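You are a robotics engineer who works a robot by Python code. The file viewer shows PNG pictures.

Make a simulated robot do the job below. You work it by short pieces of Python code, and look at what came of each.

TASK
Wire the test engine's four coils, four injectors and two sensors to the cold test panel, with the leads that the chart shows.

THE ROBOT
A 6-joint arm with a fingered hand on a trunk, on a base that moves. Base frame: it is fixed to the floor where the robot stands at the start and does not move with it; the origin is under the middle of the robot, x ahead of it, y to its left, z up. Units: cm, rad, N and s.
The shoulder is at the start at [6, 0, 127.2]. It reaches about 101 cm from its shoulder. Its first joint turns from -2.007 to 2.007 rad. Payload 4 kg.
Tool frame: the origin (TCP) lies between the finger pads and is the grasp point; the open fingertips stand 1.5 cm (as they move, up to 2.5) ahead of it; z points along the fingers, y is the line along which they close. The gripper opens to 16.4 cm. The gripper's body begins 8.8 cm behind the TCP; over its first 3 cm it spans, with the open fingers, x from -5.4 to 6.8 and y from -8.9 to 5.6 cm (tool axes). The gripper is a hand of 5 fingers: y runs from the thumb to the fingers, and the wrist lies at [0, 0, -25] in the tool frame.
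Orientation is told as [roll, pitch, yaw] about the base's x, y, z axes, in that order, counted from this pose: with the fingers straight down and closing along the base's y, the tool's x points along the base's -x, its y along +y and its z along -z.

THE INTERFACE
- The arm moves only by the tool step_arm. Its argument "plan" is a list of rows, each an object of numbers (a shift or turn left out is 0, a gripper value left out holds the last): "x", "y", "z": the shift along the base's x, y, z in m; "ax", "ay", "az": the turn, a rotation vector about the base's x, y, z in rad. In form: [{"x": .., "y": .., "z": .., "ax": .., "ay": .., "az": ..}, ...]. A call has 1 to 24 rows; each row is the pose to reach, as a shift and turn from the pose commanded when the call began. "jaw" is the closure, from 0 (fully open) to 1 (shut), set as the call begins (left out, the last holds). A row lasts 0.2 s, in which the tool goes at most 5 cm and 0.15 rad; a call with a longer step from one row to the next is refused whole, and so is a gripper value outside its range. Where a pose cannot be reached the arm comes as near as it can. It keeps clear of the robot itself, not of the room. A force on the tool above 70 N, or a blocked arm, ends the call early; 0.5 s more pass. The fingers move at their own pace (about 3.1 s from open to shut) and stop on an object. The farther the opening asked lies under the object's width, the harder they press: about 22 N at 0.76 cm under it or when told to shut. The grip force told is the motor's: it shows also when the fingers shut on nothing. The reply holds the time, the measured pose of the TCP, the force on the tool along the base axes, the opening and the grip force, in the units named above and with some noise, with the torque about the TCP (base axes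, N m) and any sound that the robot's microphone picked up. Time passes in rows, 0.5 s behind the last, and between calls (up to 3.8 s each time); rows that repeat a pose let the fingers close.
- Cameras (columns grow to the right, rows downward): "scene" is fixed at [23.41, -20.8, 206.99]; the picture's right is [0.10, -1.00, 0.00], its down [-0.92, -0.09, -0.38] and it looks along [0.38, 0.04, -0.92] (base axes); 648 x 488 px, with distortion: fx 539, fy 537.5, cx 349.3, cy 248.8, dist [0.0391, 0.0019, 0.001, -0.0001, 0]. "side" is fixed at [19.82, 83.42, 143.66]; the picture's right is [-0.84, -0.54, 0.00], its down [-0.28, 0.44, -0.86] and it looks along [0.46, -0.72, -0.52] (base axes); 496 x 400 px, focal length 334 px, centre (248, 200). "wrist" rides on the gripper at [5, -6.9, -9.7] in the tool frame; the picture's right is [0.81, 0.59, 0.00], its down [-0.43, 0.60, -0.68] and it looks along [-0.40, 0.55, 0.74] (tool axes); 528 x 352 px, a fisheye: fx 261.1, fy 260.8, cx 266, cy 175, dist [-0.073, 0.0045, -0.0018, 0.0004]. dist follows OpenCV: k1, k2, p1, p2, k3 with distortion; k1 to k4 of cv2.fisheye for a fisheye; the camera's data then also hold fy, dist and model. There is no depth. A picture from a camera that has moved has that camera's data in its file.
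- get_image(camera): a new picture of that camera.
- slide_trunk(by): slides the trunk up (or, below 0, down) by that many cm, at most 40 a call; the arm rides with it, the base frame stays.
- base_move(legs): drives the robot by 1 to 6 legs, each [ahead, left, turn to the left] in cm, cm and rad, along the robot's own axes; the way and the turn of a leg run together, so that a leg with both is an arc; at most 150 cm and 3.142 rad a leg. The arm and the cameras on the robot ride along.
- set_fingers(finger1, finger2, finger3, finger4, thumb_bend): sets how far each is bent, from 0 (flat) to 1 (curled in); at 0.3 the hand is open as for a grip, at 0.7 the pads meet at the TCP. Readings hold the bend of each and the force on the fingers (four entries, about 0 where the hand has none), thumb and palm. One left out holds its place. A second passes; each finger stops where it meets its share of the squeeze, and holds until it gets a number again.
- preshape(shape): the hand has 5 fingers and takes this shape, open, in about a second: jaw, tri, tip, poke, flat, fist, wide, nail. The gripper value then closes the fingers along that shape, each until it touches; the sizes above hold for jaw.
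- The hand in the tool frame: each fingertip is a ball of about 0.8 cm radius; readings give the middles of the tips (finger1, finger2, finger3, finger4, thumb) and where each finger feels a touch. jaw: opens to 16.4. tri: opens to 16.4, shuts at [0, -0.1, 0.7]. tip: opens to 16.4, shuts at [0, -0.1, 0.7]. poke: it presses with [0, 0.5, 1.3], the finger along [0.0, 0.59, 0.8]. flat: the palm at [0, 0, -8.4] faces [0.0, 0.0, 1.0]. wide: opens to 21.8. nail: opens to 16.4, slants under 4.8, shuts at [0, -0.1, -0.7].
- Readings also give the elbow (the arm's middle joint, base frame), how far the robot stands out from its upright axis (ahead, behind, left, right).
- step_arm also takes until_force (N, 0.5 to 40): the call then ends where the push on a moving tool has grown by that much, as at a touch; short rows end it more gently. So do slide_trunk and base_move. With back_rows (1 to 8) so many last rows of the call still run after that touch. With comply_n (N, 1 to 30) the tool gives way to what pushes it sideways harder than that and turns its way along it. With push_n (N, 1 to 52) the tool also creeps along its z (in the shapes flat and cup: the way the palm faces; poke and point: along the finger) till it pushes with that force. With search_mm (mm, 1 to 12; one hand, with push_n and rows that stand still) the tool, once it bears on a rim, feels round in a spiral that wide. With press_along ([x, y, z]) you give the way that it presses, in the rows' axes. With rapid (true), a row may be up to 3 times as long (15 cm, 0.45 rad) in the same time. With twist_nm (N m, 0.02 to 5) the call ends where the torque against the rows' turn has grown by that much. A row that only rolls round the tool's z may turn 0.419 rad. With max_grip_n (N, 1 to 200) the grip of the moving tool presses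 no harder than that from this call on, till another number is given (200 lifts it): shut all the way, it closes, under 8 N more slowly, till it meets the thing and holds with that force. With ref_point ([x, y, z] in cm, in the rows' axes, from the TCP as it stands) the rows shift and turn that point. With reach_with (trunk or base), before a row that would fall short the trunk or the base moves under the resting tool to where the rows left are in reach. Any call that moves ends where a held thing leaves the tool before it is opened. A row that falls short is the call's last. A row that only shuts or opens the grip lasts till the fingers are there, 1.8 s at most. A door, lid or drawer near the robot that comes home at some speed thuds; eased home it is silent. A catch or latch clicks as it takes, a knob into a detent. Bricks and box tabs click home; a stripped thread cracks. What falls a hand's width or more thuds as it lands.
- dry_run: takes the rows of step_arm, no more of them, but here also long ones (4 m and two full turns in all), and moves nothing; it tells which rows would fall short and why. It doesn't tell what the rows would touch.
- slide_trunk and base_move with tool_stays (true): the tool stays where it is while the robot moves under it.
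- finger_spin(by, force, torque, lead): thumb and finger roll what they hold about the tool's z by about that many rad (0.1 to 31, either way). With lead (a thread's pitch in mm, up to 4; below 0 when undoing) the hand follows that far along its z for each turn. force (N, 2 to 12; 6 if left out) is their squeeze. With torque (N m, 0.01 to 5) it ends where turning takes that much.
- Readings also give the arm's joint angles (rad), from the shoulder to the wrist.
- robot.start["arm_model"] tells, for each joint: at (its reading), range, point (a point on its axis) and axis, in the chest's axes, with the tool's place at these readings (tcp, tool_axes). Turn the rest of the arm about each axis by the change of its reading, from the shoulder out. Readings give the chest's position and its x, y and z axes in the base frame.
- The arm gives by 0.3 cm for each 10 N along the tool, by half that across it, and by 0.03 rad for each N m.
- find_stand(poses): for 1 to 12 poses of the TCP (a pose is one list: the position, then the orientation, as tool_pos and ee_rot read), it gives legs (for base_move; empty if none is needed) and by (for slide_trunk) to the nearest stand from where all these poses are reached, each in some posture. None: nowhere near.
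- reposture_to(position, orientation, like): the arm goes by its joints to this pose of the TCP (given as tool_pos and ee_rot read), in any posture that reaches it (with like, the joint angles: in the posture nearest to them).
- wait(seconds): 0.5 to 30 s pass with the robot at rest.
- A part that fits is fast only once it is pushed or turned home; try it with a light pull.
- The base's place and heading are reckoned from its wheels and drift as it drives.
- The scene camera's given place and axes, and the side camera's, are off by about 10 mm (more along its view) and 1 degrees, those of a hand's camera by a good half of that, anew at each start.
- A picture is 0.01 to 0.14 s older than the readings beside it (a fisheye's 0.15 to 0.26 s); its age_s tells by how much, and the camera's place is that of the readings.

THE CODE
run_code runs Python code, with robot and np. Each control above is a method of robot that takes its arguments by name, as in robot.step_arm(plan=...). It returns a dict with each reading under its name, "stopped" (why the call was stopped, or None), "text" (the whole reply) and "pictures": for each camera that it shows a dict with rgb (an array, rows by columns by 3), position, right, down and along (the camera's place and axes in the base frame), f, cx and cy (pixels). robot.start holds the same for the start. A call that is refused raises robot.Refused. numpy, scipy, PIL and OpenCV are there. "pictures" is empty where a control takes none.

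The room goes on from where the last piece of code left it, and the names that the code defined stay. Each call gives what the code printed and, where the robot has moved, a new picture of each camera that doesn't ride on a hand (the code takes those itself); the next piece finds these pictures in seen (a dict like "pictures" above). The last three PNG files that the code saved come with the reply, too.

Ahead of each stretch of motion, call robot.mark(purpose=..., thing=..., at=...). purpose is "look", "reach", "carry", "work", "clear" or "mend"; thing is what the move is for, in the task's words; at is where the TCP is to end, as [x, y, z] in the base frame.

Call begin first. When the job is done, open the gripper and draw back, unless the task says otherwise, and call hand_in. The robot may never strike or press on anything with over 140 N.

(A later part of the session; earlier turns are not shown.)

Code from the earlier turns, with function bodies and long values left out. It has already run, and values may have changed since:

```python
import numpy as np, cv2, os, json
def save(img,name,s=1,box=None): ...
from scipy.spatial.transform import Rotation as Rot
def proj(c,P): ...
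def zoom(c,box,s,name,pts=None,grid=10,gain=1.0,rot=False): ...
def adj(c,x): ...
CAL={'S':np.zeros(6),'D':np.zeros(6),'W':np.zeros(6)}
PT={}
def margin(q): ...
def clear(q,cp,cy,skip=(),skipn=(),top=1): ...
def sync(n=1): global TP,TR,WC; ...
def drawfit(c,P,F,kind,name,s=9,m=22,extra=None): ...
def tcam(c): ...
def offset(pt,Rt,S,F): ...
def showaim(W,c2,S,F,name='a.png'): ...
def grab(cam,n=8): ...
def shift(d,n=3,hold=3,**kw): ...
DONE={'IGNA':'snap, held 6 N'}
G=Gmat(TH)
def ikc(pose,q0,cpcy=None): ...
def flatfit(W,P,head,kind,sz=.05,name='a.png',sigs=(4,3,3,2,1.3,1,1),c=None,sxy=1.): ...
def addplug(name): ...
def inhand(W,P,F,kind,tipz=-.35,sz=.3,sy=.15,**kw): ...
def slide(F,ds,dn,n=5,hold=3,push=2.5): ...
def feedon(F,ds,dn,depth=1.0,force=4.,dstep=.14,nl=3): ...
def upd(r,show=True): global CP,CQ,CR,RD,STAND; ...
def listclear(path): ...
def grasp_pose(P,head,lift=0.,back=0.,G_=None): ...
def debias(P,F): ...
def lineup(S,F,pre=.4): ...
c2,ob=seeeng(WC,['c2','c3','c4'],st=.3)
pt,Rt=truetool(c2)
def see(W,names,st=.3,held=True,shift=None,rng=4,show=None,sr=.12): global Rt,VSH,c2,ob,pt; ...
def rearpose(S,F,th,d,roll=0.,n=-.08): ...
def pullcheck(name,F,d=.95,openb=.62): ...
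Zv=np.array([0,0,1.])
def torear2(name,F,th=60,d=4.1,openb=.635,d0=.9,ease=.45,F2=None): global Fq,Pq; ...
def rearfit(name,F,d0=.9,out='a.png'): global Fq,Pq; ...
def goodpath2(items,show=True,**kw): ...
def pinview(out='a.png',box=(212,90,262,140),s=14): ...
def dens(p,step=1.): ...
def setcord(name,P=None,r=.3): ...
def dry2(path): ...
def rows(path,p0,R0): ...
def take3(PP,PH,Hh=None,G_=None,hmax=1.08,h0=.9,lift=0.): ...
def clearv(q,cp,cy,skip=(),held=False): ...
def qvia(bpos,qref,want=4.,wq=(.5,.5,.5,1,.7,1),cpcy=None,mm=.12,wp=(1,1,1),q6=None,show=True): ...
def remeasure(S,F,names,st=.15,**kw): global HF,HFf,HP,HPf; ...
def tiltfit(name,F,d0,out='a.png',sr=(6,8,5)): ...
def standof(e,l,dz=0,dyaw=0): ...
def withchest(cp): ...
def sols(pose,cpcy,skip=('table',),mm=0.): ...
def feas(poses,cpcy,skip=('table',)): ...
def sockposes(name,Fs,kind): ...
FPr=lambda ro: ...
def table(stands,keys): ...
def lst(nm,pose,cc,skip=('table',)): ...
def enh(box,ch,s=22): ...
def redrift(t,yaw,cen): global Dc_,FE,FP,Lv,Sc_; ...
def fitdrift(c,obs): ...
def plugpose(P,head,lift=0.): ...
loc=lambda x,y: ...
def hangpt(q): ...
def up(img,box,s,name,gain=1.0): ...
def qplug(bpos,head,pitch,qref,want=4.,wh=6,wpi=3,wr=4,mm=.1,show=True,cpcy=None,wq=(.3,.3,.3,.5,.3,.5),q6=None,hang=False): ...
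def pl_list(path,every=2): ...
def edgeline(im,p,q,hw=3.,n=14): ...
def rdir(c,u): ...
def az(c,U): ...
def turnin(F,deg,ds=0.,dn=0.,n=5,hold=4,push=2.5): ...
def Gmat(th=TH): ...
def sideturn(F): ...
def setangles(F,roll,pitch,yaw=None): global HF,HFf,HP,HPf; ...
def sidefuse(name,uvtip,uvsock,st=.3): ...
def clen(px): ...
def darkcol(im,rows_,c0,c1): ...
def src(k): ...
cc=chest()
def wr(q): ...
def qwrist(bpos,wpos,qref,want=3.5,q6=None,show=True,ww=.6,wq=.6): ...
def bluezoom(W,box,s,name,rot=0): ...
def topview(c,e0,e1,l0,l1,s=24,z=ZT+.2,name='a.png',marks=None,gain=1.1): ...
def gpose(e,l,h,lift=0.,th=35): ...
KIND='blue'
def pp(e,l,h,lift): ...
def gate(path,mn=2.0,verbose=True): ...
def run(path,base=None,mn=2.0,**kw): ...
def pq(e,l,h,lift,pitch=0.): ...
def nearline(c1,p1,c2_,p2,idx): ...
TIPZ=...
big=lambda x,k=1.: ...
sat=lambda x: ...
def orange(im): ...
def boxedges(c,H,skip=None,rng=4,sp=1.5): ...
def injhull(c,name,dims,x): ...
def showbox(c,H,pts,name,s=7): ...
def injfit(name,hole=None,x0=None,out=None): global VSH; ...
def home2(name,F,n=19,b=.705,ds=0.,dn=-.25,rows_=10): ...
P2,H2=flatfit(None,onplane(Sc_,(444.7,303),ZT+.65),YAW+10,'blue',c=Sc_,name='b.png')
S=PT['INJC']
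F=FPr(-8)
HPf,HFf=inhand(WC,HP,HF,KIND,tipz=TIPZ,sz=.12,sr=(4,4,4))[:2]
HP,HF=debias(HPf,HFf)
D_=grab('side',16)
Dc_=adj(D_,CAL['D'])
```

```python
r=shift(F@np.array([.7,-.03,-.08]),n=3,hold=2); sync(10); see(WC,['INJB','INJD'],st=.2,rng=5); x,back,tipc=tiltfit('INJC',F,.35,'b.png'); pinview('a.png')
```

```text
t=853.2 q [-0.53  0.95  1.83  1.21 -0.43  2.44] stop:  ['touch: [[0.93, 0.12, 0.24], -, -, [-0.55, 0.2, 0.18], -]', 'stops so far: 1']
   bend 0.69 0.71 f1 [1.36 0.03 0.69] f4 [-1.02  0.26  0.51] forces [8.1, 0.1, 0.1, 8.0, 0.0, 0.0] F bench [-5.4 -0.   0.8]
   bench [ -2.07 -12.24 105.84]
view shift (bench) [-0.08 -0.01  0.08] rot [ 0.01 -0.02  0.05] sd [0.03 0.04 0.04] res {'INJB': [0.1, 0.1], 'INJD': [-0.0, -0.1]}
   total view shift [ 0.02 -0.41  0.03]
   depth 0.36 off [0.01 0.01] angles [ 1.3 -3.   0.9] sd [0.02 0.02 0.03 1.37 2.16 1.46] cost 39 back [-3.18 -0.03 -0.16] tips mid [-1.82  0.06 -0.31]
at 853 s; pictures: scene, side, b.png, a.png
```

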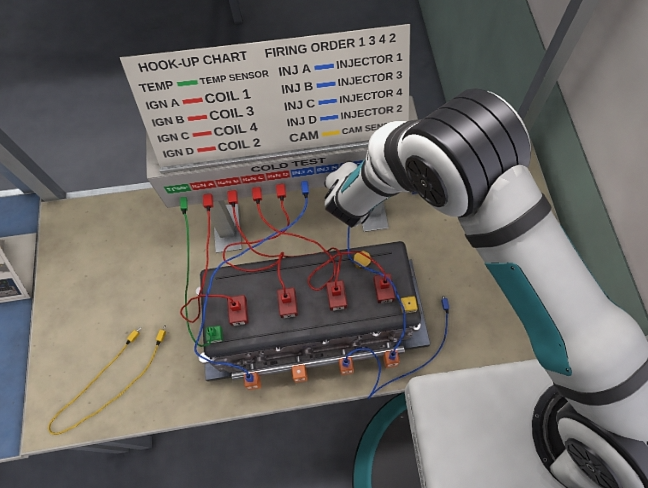

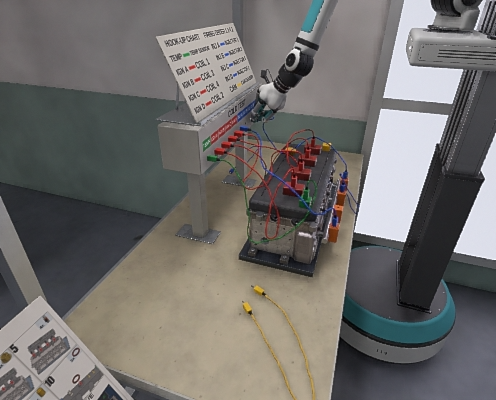

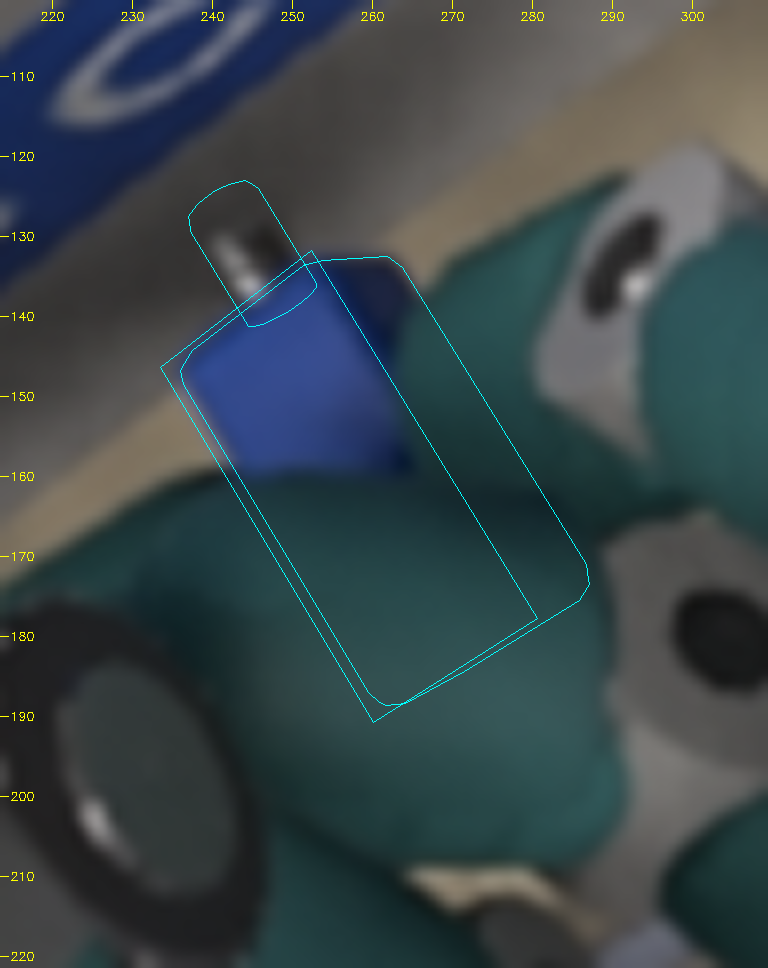

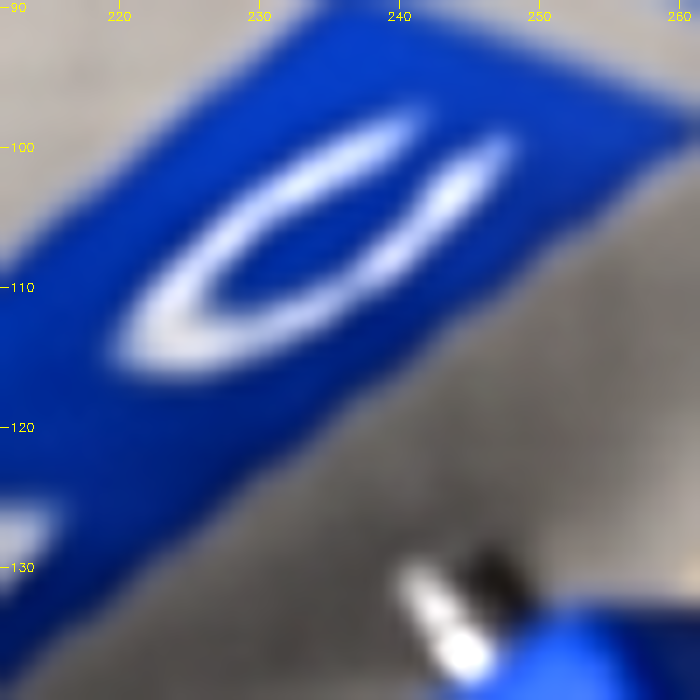

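```python
q=ikc(rearpose(S,F,54,4.05),CQ); print(q.round(2),clear(q,*cc,top=4))
r=torear2('INJC',F,th=54,d=4.05,openb=.645,d0=.3,ease=.35)
see(WC,['INJB','INJD'],st=.2,rng=5,held=False); x,back,tipc=tiltfit('INJC',F,.33,'a.png'); v=rearfit('INJC',F,.33,'b.png')
```

```text
[-0.6   1.04  1.98  0.75 -0.86  2.87] [(-3.2, 'arcs', 'f2pip'), (1.9, 'red3~5', 'kn'), (2.2, 'red3~4', 'kn'), (2.6, 'red3~6', 'f3pp')]
t=853.7 q [-0.53  0.95  1.84  1.2  -0.44  2.45] stop:  ['touch: [[0.9, 0.0, 0.39], -, -, [-0.46, 0.1, 0.26], -]', 'stops so far: 1']
   bend 0.69 0.71 f1 [ 1.4  -0.04  0.68] f4 [-1.    0.1   0.48] forces [8.4, 0.1, 0.0, 7.8, 0.1, 0.1] F bench [-1.6 -0.3  0.9]
   bench [ -2.29 -12.34 105.74]
t=854.7 q [-0.54  0.95  1.84  1.2  -0.44  2.45] stop:  ['stops so far: 1']
   bend 0.64 0.64 f1 [ 2.   -0.63  0.85] f4 [-2.02 -0.56  0.96] forces [0.1, 0.1, 0.0, 0.1, 0.0, 0.0] F bench [-0.4 -0.4  0.1]
   fused view shift [ 0.02 -0.41  0.03] sd [0.1 0.1 0.1] res []
rows 3 margin 0.14 dq 0.23 q end [-0.61  1.04  1.98  0.77 -0.85  2.86] min clear [(-3.1, 'arcs', 'f2pip', 2), (-2.9, 'arcs', 'f2pip', 1)] end (-3.1, 'arcs', 'f2pip', 2)
   gate (3.1, (5.1, 'panel', 'cam'), 0)
t=856.0 q [-0.61  1.03  1.98  0.77 -0.86  2.86] stop:  ['stops so far: 1']
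   err [-0.09 -0.01  0.07] [ 0.01 -0.13 -0.09] bench [ -5.2  -12.4  105.35]
   bend 0.64 0.64 f1 [ 1.9  -0.65  0.87] f4 [-1.96 -0.61  0.88] forces [0.0, 0.0, 0.1, 0.0, 0.0, 0.0] F bench [-0.3  1.3  0.8]
view shift (bench) [0.18 0.1  0.01] rot [-0.01 -0.01  0.05] sd [0.04 0.04 0.05] res {'INJB': [0.1, 0.1], 'INJD': [-0.1, -0.1]}
   total view shift [ 0.2  -0.31  0.05]
   depth 0.42 off [ 0.   -0.01] angles [1.6 1.3 0.8] sd [0.02 0.01 0.02 0.7  0.56 0.34] cost 27 back [-3.13 -0.04  0.07] tips mid [-3.92 -0.12 -0.4 ]
   fused view shift [ 0.2  -0.31  0.05] sd [0.1 0.1 0.1] res []
   plug from nominal [ 0.05  0.01 -0.03] angles [1.61, 0.48, 0.14] cost 26 closed tips from the plug's back [-0.86 -0.1  -0.06]
at 856 s; pictures: scene, side, a.png, b.png
```

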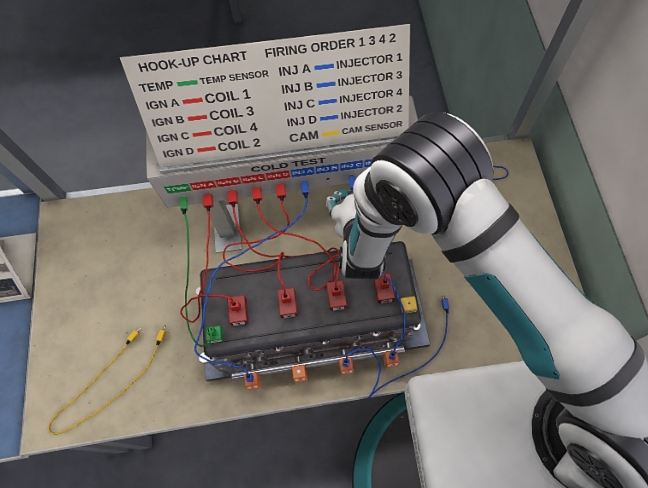

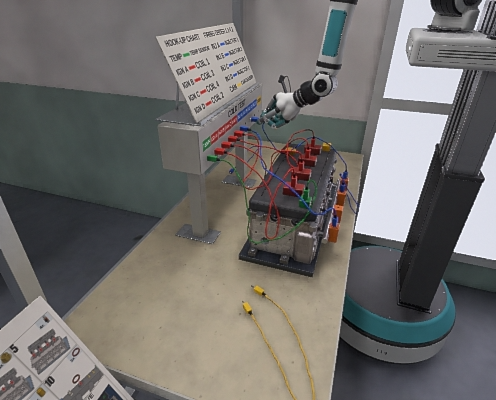

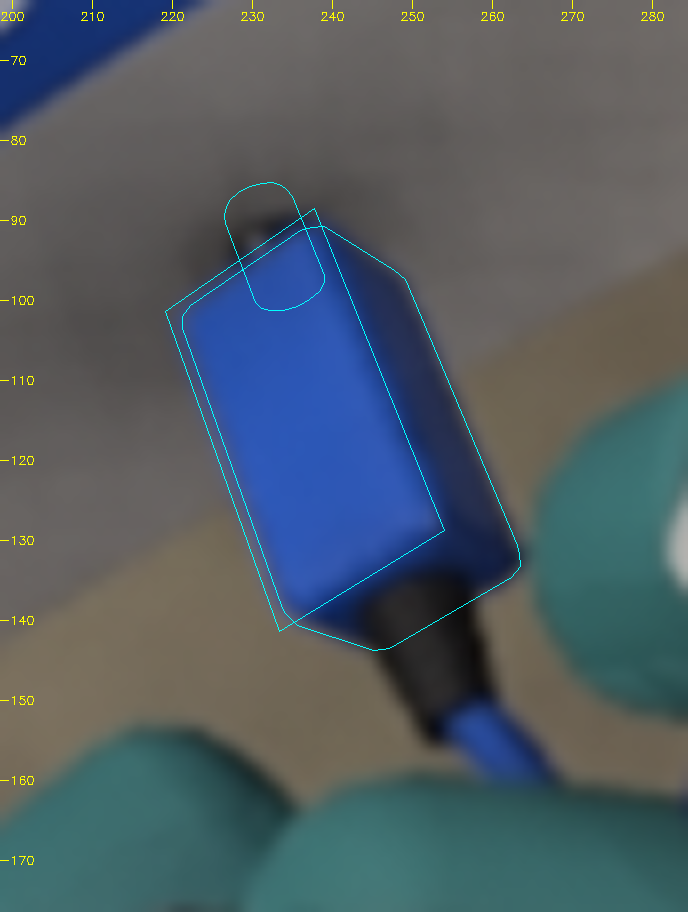

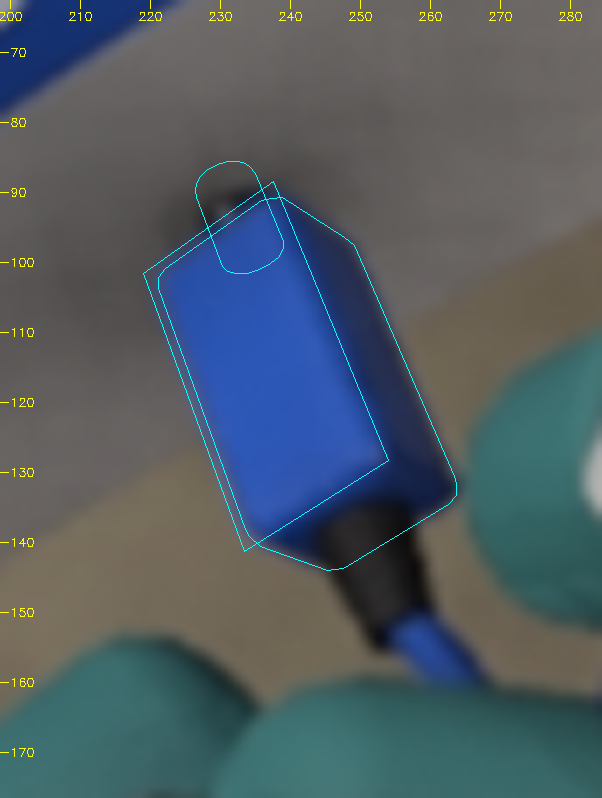

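```python
ok=home2('INJC',F,n=19,ds=.05,dn=-.2); print(ok); pinview('a.png',box=(205,75,275,160),s=9)
```

```text
t=857.5 q [-0.61  1.03  1.98  0.77 -0.86  2.86] stop:  ['touch: [-, -, -, [-0.18, -0.26, 0.99], -]', 'stops so far: 1']
   bend 0.68 0.7 f1 [ 1.17 -0.21  1.06] f4 [-0.68 -0.29  0.94] forces [0.2, 0.0, 0.1, 2.4, 0.0, 0.0] F bench [-0.6  0.1  0.3]
t=859.7 q [-0.6   1.03  1.96  0.77 -0.83  2.84] stop:  ['touch: [[0.53, -0.47, 1.17], -, -, [-0.37, 0.01, 1.26], -]', 'stops so far: 1']
   bend 0.7 0.71 f1 [ 0.69 -0.19  0.93] f4 [-0.7   0.18  0.94] forces [9.6, 0.0, 0.0, 16.1, 0.0, 0.1] F bench [-18.8  -0.3  -0.3]
   moved [ 0.77  0.12 -0.2 ] end force [-19.1   0.1   0.6]
False
at 861 s; pictures: scene, side, a.png
```

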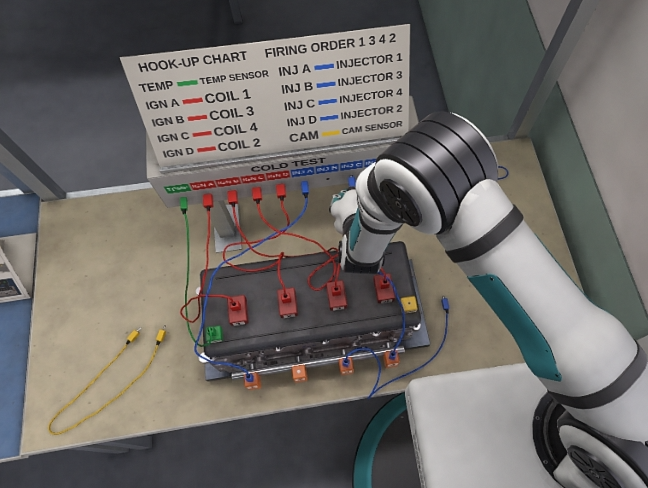

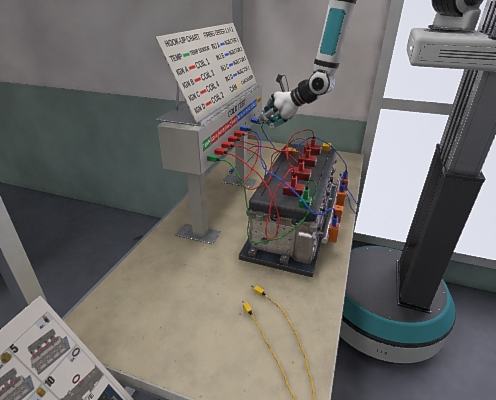

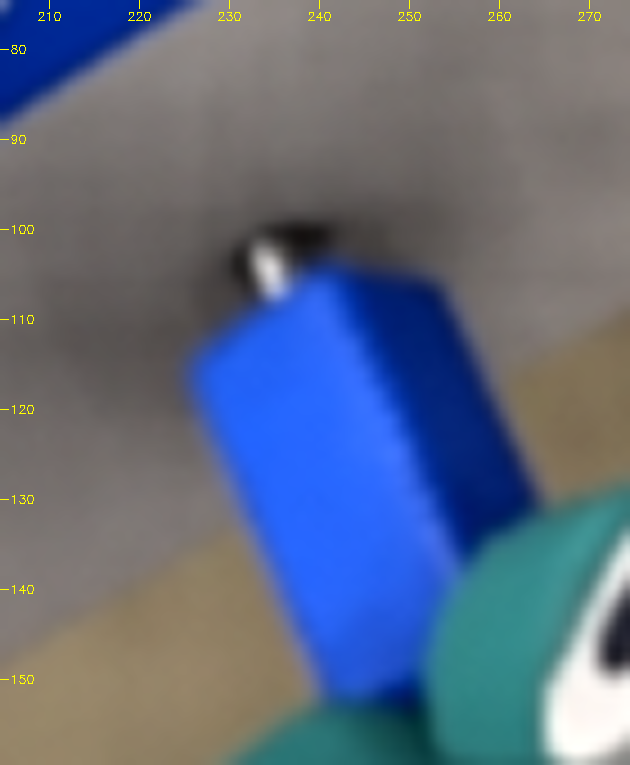

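```python
see(WC,['INJB','INJD'],st=.2,rng=5,held=False); x,back,tipc=tiltfit('INJC',F,.35,'a.png',sr=(10,10,8))
D_=grab('side',16); Dc_=adj(D_,CAL['D']); zoom(Dc_,(242,110,266,130),30,'b.png',gain=1.5); print(proj(Dc_,[S,S-F[:,0]*.6,S-F[:,0]*3.2]))
```

```text
view shift (bench) [-0.08  0.03 -0.04] rot [ 0.01  0.   -0.01] sd [0.04 0.04 0.05] res {'INJB': [-0.0, -0.0], 'INJD': [0.0, 0.0]}
   total view shift [ 0.12 -0.28  0.01]
   depth 0.33 off [-0.    0.02] angles [-6.   3.2  0. ] sd [0.03 0.02 0.03 0.99 1.12 0.74] cost 24 back [-3.22  0.01  0.2 ] tips mid [-3.55 -0.02 -0.01]
[[249.57 118.37]
 [251.14 118.56]
 [257.96 119.37]]
at 862 s; pictures: a.png, b.png
```

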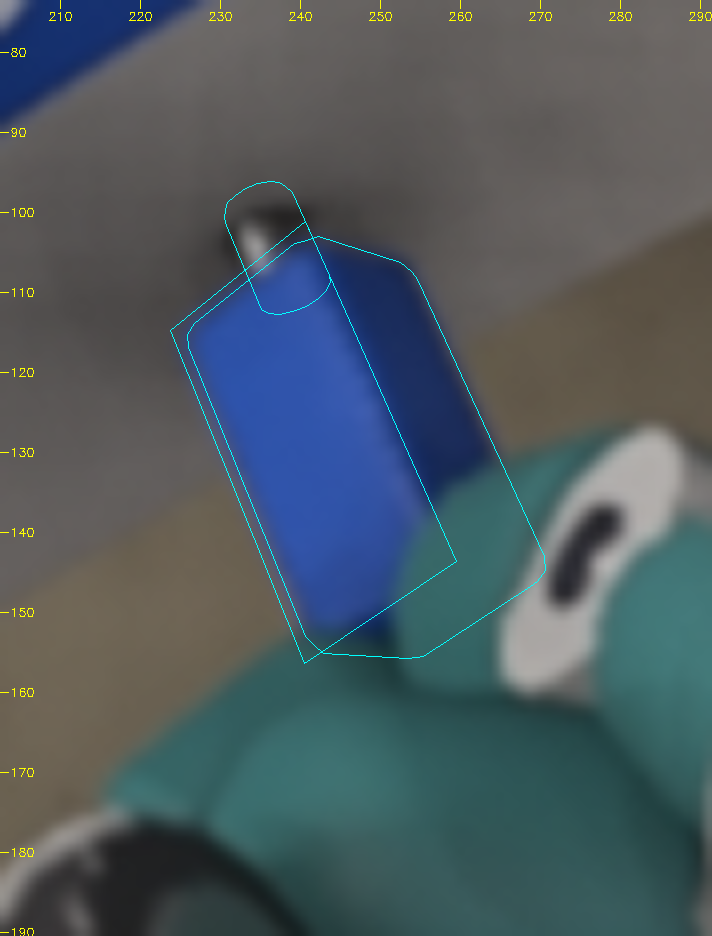

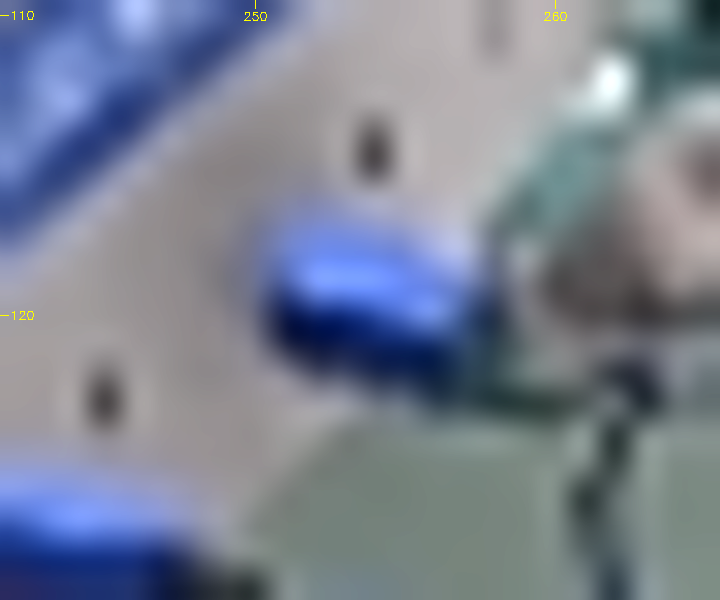

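```python
r=slide(F,0,-.4,n=4,hold=5,push=20); print([l for l in RD['text'].split('\n') if 'heard' in l or 'mean' in l])
if 'snap' in r['text'] or 'click' in r['text']: DONE['INJC']='snap'; addplug('INJC')
sync(6); pinview('a.png',box=(205,75,275,160),s=9)
```

```text
t=863.5 q [-0.59  1.02  1.95  0.78 -0.82  2.82] stop:  ['touch: [[0.24, -0.25, 1.24], -, -, [-0.42, -0.04, 1.31], -]', 'heard: snap', 'stops so far: 1']
   bend 0.71 0.71 f1 [ 0.49 -0.38  0.9 ] f4 [-0.7   0.18  0.94] forces [9.6, 0.0, 0.1, 16.4, 0.1, 0.0] F bench [-17.6  -0.6   3.1]
   moved [ 0.5  -0.01 -0.58]
['mean force: [-16.94, -4.72, 3.12]', 'heard: snap']
at 864 s; pictures: scene, side, a.png
```

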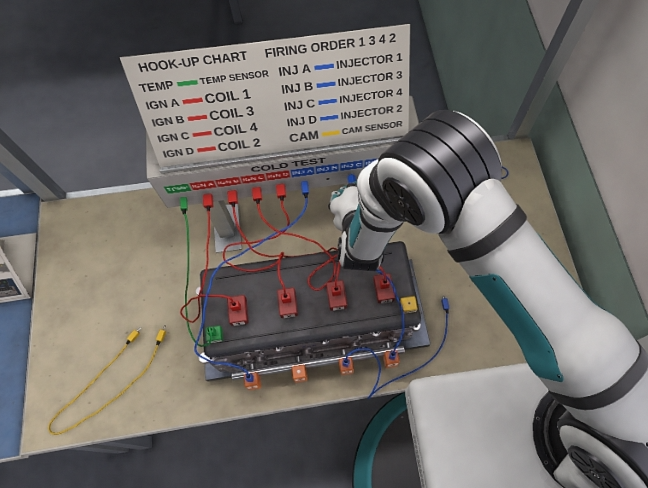

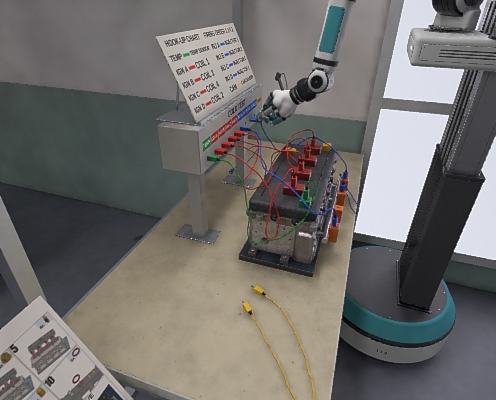

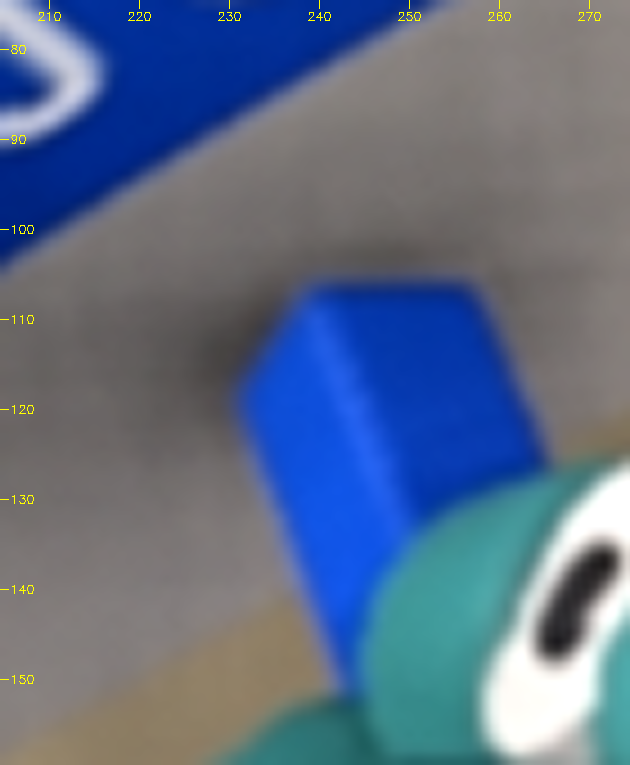

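```python
Wp=pullcheck('INJC',F,d=1.1,openb=.625)
S_=grab('scene',8); Sc_=adj(S_,CAL['S'])
PP,PH=flatfit(None,P2,H2,'blue',c=Sc_,name='b.png'); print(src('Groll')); print(margin(np.array([0,1,1,0,0,2.9])))
for th in (35,30):
  for dh in (10,13,16):
    for ro in (0,-4,4):
        G_=Gmat(np.radians(th))@Rot.from_euler('x',ro,degrees=True).as_matrix()
        q=ikc(grasp_pose(PP,PH+dh,G_=G_),[.15,1.76,1.8,-.25,-1.,2.97]); print(th,dh,ro,q.round(2),clear(q,*cc,skip=['table']))
```

```text
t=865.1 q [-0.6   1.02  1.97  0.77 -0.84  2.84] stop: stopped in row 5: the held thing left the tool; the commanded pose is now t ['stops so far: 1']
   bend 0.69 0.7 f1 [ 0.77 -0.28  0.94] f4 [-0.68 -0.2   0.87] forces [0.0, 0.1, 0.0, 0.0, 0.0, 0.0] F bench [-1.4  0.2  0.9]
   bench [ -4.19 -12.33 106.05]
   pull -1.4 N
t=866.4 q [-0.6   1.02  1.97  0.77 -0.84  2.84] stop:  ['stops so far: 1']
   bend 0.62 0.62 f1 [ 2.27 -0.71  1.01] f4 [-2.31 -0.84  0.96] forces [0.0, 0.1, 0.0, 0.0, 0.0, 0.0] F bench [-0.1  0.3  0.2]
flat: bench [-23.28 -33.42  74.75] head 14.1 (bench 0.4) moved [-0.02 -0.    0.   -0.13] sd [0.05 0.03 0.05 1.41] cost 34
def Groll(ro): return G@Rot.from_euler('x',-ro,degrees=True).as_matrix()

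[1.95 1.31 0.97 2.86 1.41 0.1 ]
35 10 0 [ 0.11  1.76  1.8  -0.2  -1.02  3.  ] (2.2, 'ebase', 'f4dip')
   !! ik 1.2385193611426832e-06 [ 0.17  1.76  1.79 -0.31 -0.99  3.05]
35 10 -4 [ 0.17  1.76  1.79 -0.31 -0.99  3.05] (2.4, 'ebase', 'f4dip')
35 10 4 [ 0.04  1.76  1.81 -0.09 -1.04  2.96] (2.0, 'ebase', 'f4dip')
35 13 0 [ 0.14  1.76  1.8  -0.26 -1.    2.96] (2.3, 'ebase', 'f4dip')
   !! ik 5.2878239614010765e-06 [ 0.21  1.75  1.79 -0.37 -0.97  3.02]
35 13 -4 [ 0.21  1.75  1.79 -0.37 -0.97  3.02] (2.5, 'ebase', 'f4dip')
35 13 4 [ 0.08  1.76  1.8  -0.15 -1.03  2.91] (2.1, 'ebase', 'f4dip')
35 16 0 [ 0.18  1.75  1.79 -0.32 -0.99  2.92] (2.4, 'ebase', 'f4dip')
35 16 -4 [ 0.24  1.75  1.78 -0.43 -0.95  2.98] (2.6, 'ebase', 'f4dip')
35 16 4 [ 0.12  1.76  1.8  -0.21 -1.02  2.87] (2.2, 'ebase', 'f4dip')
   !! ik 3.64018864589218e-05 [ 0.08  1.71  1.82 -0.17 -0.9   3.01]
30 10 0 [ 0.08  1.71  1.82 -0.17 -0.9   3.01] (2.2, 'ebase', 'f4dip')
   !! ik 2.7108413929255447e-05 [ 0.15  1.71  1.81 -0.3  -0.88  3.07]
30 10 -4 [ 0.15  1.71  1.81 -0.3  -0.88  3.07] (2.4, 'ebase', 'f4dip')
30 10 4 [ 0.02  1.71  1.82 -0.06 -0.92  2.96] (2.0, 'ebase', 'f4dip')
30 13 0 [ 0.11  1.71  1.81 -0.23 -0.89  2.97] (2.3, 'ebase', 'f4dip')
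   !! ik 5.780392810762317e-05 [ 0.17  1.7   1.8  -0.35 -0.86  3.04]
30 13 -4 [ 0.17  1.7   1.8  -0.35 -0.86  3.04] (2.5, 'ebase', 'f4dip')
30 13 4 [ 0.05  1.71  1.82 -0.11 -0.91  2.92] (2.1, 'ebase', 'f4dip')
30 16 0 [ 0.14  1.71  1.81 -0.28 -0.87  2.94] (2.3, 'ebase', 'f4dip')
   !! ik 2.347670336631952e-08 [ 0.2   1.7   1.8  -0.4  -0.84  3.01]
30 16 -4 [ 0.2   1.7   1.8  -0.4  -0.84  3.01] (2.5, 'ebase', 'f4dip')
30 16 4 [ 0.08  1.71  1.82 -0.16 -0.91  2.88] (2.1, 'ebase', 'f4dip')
at 866 s; pictures: scene, side, b.png
```

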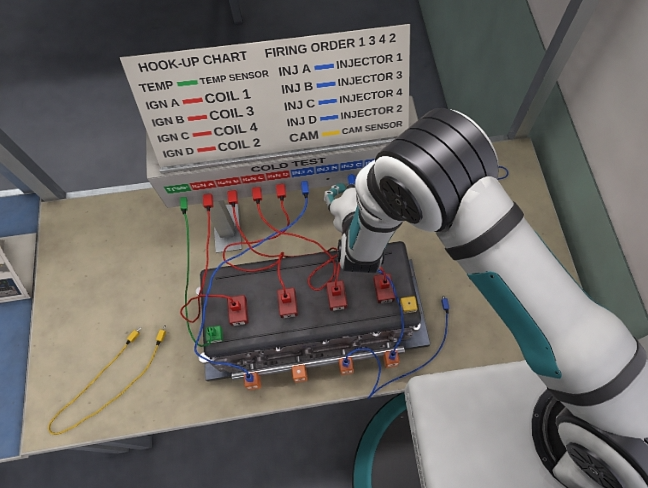

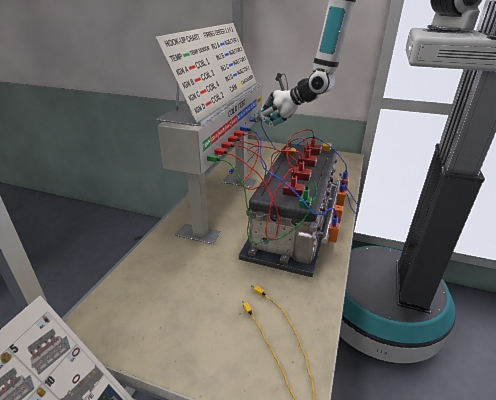

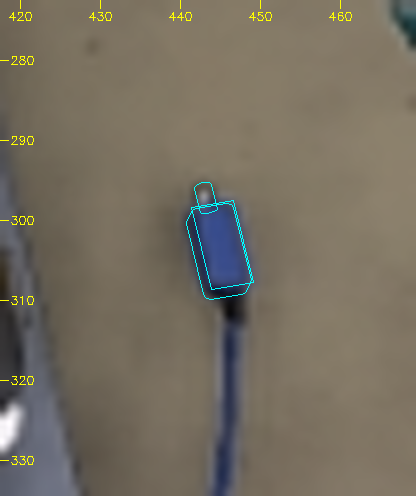

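```python
setcord('blue4',dens(np.array([[-36.3,-16.5,90],[-34,-18.5,94],[-28,-19.5,98],[-23,-17.5,101],[-17,-11,96],[-9,-11,98],[-6,-12.5,104],[-3.5,-12.9,105]]),1.5),.5)
Gr=G@Rot.from_euler('x',3,degrees=True).as_matrix(); Hh=PH+12.5
qG=ikc(grasp_pose(PP,Hh+2,4,.5,Gr),[.15,1.66,1.9,-.25,-1.,2.9]); print(qG,clear(qG,*cc,top=3))
q1=ikc((TP-F[:,0]*2+Zv*3.5,TR),CQ); print(q1,clear(q1,*cc,top=3))
q2=qvia([-11,-19,115],[-.45,.7,2.2,.7,-.6,2.75],want=4,q6=-.3)
q3=qvia([-17,-34,106],[.0,.85,2.25,.1,-.6,2.85],want=5,q6=-.3)
q4=qvia([-23,-37,90],[.2,1.3,2.1,-.2,-.8,2.87],want=5,q6=-.3)
path=goodpath2([q1,q2,q3,q4,qG])
if path: listclear(path); gate(path,3)
```

```text
[ 0.12  1.66  1.94 -0.21 -1.05  2.89] [(3.6, 'elugs', 'f4pip'), (4.1, 'ebase', 'f4tip'), (4.2, 'table', 'f4tip')]
[-0.63  0.91  2.07  0.81 -0.84  2.83] [(0.1, 'arcs', 'f3pip'), (3.4, 'PINJC', 'f4tip'), (4.0, 'blue4~29', 'f4tip')]
   via [-11. -19. 115.] [-0.49  0.6   2.34  0.7  -0.6   2.75] (6.2, 'arcs', 'f4tip') plug dir [0.99 0.09 0.14] from i1 50
   via [-17. -34. 106.] [-0.04  0.76  2.42  0.1  -0.59  2.85] (10.6, 'arcs', 'f4pip') plug dir [ 0.98  0.16 -0.08] from i1 56
   via [-23. -37.  90.] [ 0.18  1.27  2.2  -0.2  -0.8   2.87] (7.3, 'elugs', 'f4pip') plug dir [ 0.96  0.23 -0.13] from i1 54
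rows 17 margin 0.11 dq 0.14 q end [ 0.12  1.66  1.94 -0.21 -1.05  2.89] min clear [(-1.7, 'arcs', 'f3pip', 0), (1.8, 'arcs', 'f3pip', 1)] end (3.8, 'elugs', 'f4pip', 16)
   way [[-5, -12, 108], [-7, -13, 111], [-9, -15, 114], [-11, -18, 115], [-11, -22, 114], [-12, -26, 112], [-13, -29, 111], [-15, -32, 108], [-17, -34, 106], [-19, -36, 103], [-20, -37, 99], [-21, -37, 96], [-22, -37, 92], [-23, -37, 88], [-24, -36, 85], [-25, -35, 81], [-25, -34, 79]] min|j6| 0.593 dry True
0 [ -5. -12. 108.] [-0.62  0.97  2.02  0.8  -0.84  2.83] [(-1.7, 'arcs', 'f3pip'), (1.7, 'PINJC', 'f1tip')]
2 [ -9. -15. 114.] [-0.57  0.71  2.24  0.77 -0.7   2.78] [(4.8, 'arcs', 'f3pip'), (6.8, 'panel', 'f1tip')]
4 [-11. -22. 114.] [-0.42  0.61  2.36  0.63 -0.6   2.76] [(5.3, 'arcs', 'f4tip'), (9.3, 'panel', 'f1tip')]
6 [-13. -29. 111.] [-0.23  0.66  2.4   0.37 -0.59  2.8 ] [(7.6, 'arcs', 'f4dip'), (11.5, 'panel', 'f1tip')]
8 [-17. -34. 106.] [-0.04  0.76  2.42  0.1  -0.59  2.85] [(10.5, 'arcs', 'f4pip'), (13.1, 'blue4~11', 'f4pip')]
10 [-20. -37.  99.] [ 0.1   0.95  2.36 -0.09 -0.65  2.86] [(11.1, 'engine', 'f4dip'), (11.3, 'elugs', 'f4tip')]
12 [-22. -37.  92.] [ 0.17  1.2   2.24 -0.2  -0.77  2.87] [(8.4, 'elugs', 'f4pip'), (8.8, 'engine', 'f4pip')]
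14 [-24. -36.  85.] [ 0.17  1.46  2.09 -0.21 -0.91  2.88] [(5.8, 'elugs', 'f4pip'), (7.4, 'engine', 'f4pip')]
16 [-25. -34.  79.] [ 0.12  1.66  1.94 -0.21 -1.05  2.89] [(3.8, 'elugs', 'f4pip'), (4.1, 'table', 'f4tip')]
   gate (1.2, (4.2, 'elugs', 'kn'), 16)
at 866 s; pictures: scene, side
```

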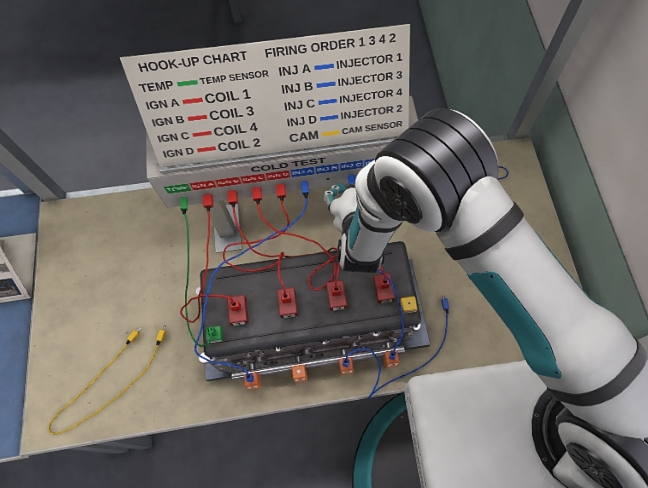

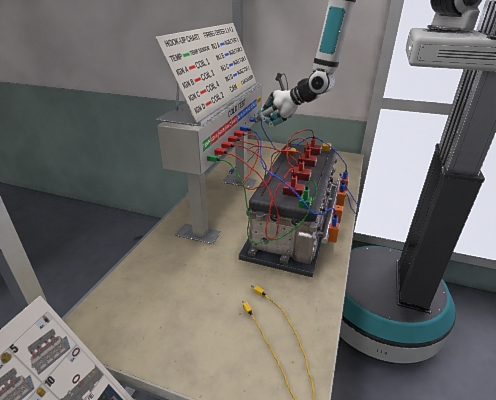

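```python
robot.mark(purpose='reach',thing="free plug of injector 3's blue lead",at=path[-1][0].round(1).tolist())
r=run(path,mn=3); sync(10); save(WC['rgb'],'a.png',2); PP,PH=flatfit(WC,PP,PH,'blue',name='b.png')
for dh in (10,12,14):
    q=ikc(grasp_pose(PP,PH+dh,G_=Gr),CQ); print(dh,q.round(2),clear(q,*cc,skip=['table'],top=2))
```

```text
gate (1.2, (4.2, 'elugs', 'kn'), 16)
t=870.9 q [ 0.11  1.66  1.94 -0.2  -1.05  2.9 ] stop:  ['stops so far: 1']
   err [ 0.2   0.31 -0.11] [ 0.06  0.09 -0.04] bench [-24.7  -33.58  79.37]
flat: bench [-23.49 -33.23  74.74] head 14.5 (bench 0.9) moved [-0.25  0.13 -0.01  0.47] sd [0.02 0.02 0.05 0.71] cost 31
10 [ 0.05  1.76  1.81 -0.12 -1.04  2.96] [(1.9, 'ebase', 'f4dip'), (3.0, 'elugs', 'f4pip')]
12 [ 0.08  1.76  1.81 -0.16 -1.03  2.94] [(1.9, 'ebase', 'f4dip'), (3.1, 'elugs', 'f4pip')]
14 [ 0.1   1.76  1.81 -0.2  -1.03  2.91] [(2.0, 'ebase', 'f4dip'), (3.2, 'elugs', 'f4pip')]
at 871 s; pictures: scene, side, a.png, b.png
```

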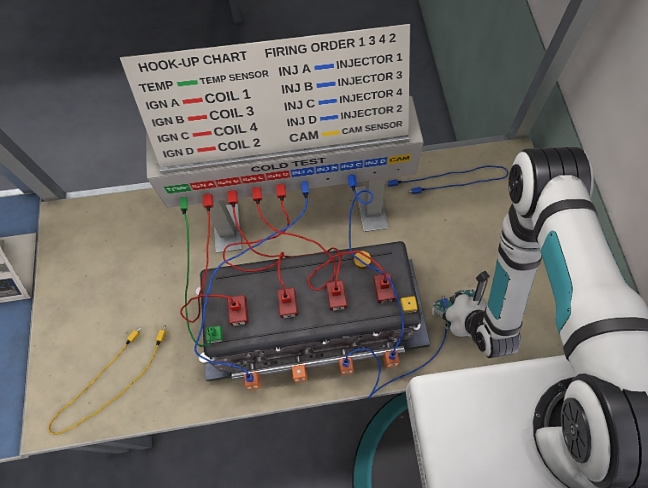

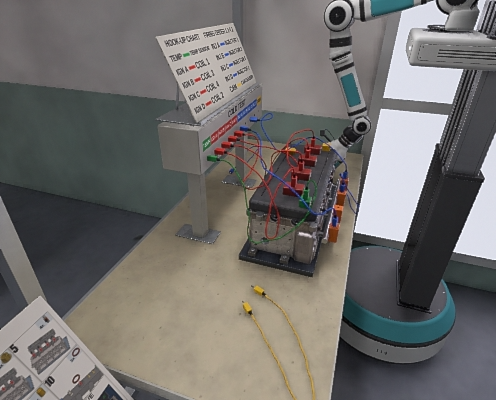

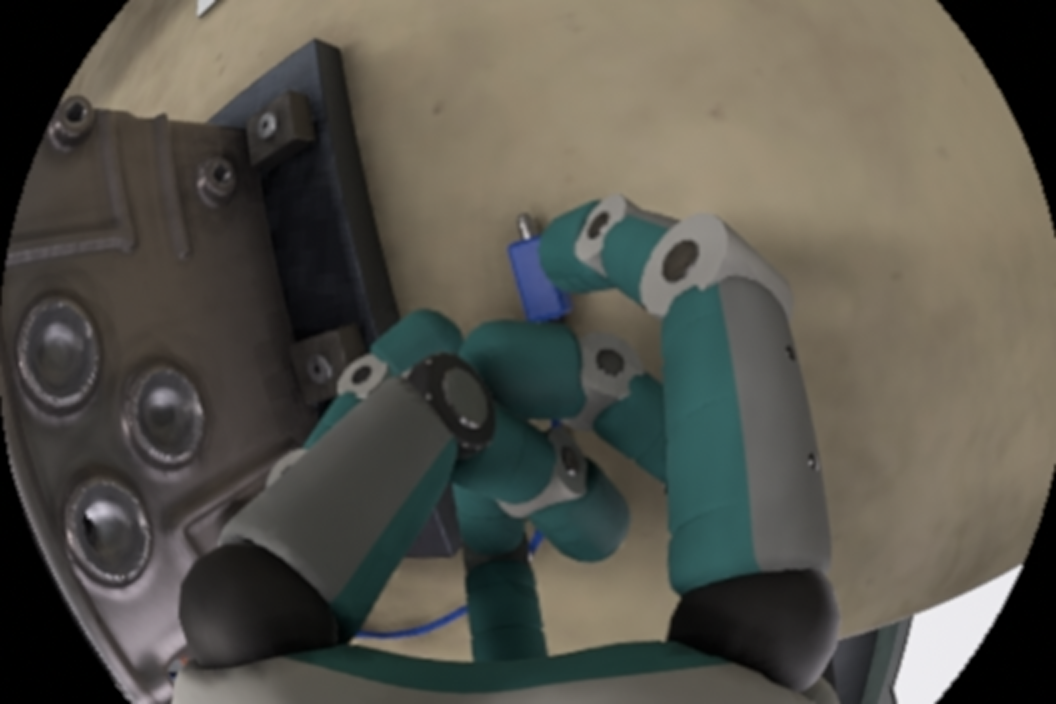

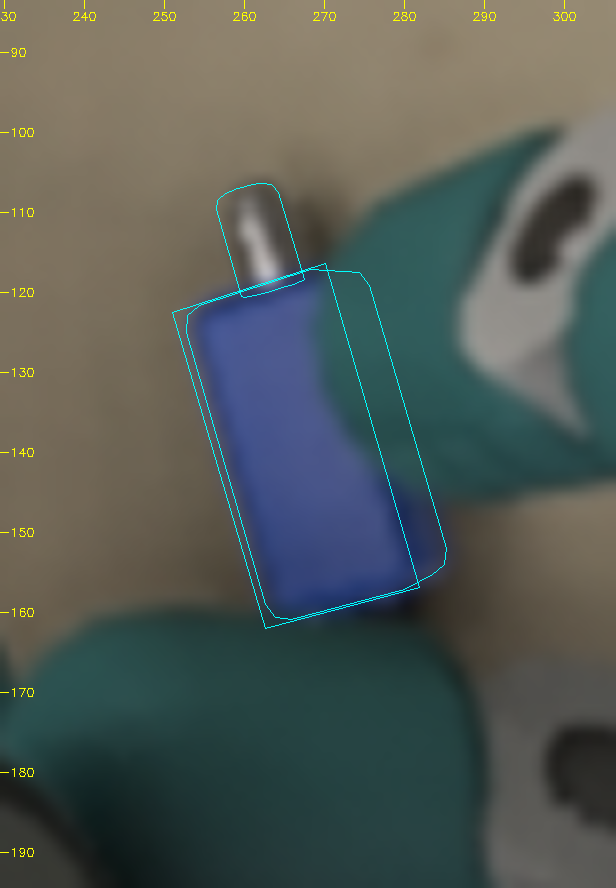

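```python
robot.mark(purpose='reach',thing="free plug of injector 3's blue lead",at=grasp_pose(PP,PH)[0].round(1).tolist())
PP,PH=take3(PP,PH,PH+10,G_=Gr,h0=.92); print(HP,np.degrees(Rot.from_matrix(G.T@HF).as_rotvec()).round(1),clear(CQ,*cc,top=3))
```

```text
gate (1.5, (3.5, 'elugs', 'kn'), 2)
t=872.3 q [ 0.06  1.76  1.81 -0.13 -1.04  2.96] stop:  ['stops so far: 1']
   err [ 0.08 -0.14  0.08] [-0.01  0.18  0.18] bench [-24.68 -33.59  75.56]
   bend 0.62 0.62 f1 [ 2.27 -0.71  1.01] f4 [-2.31 -0.84  0.96] forces [0.0, 0.0, 0.0, 0.0, 0.1, 0.0] F bench [-0.3  0.3  1.1]
flat: bench [-23.58 -33.25  74.73] head 14.1 (bench 0.4) moved [-0.08 -0.03 -0.02 -0.47] sd [0.01 0.02 0.05 0.46] cost 25
   tips in plug frame [[0.47, 2.37, -0.52], [-0.3, -2.14, -0.4]] over bench [1.15 1.03]
t=873.1 q [ 0.05  1.76  1.81 -0.12 -1.04  2.96] stop:  ['stops so far: 1']
   bend 0.62 0.62 f1 [ 2.27 -0.71  1.01] f4 [-2.31 -0.84  0.96] forces [0.1, 0.0, 0.0, 0.1, 0.0, 0.0] F bench [0.2 1.1 0.3]
   bench [-24.81 -33.57  75.46]
flat: bench [-23.66 -33.34  74.73] head 14.1 (bench 0.4) moved [-0.05 -0.11 -0.02  0.05] sd [0.01 0.02 0.05 0.46] cost 25
t=874.2 q [ 0.05  1.76  1.81 -0.12 -1.04  2.96] stop:  ['touch: [[0.67, -0.36, 0.48], -, -, [-0.79, -0.15, 0.41], -]', 'stops so far: 1']
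   bend 0.68 0.69 f1 [ 1.32 -0.31  0.87] f4 [-1.27 -0.37  0.8 ] forces [5.4, 0.0, 0.0, 5.8, 0.0, 0.1] F bench [0.2 0.2 0.5]
t=875.1 q [ 0.05  1.76  1.81 -0.12 -1.04  2.96] stop:  ['touch: [[0.7, -0.41, 0.48], -, -, [-0.72, -0.15, 0.37], -]', 'stops so far: 1']
   bend 0.69 0.69 f1 [ 1.32 -0.31  0.87] f4 [-1.27 -0.37  0.8 ] forces [6.8, 0.1, 0.1, 7.5, 0.0, 0.0] F bench [0.8 0.8 2.3]
   tips over bench [0.87 0.82] TIPZ -0.20
in hand: shift [0.09 0.16 0.17] roll,pitch,yaw [-0.1 -0.4  9. ] sd [0.02, 0.03, 0.07, 1.44, 1.24, 1.05] cost 34 co [-0.72, 0.0] tips [[-0.1, 1.19, -0.2], [-0.5, -1.37, -0.29]]
[ 0.16 -0.43  1.2 ] [-0.1 -0.4  9. ] [(0.3, 'table', 'f4tip'), (1.9, 'ebase', 'f4dip'), (3.0, 'elugs', 'f4pip')]
at 875 s; pictures: scene, side, a.png
```

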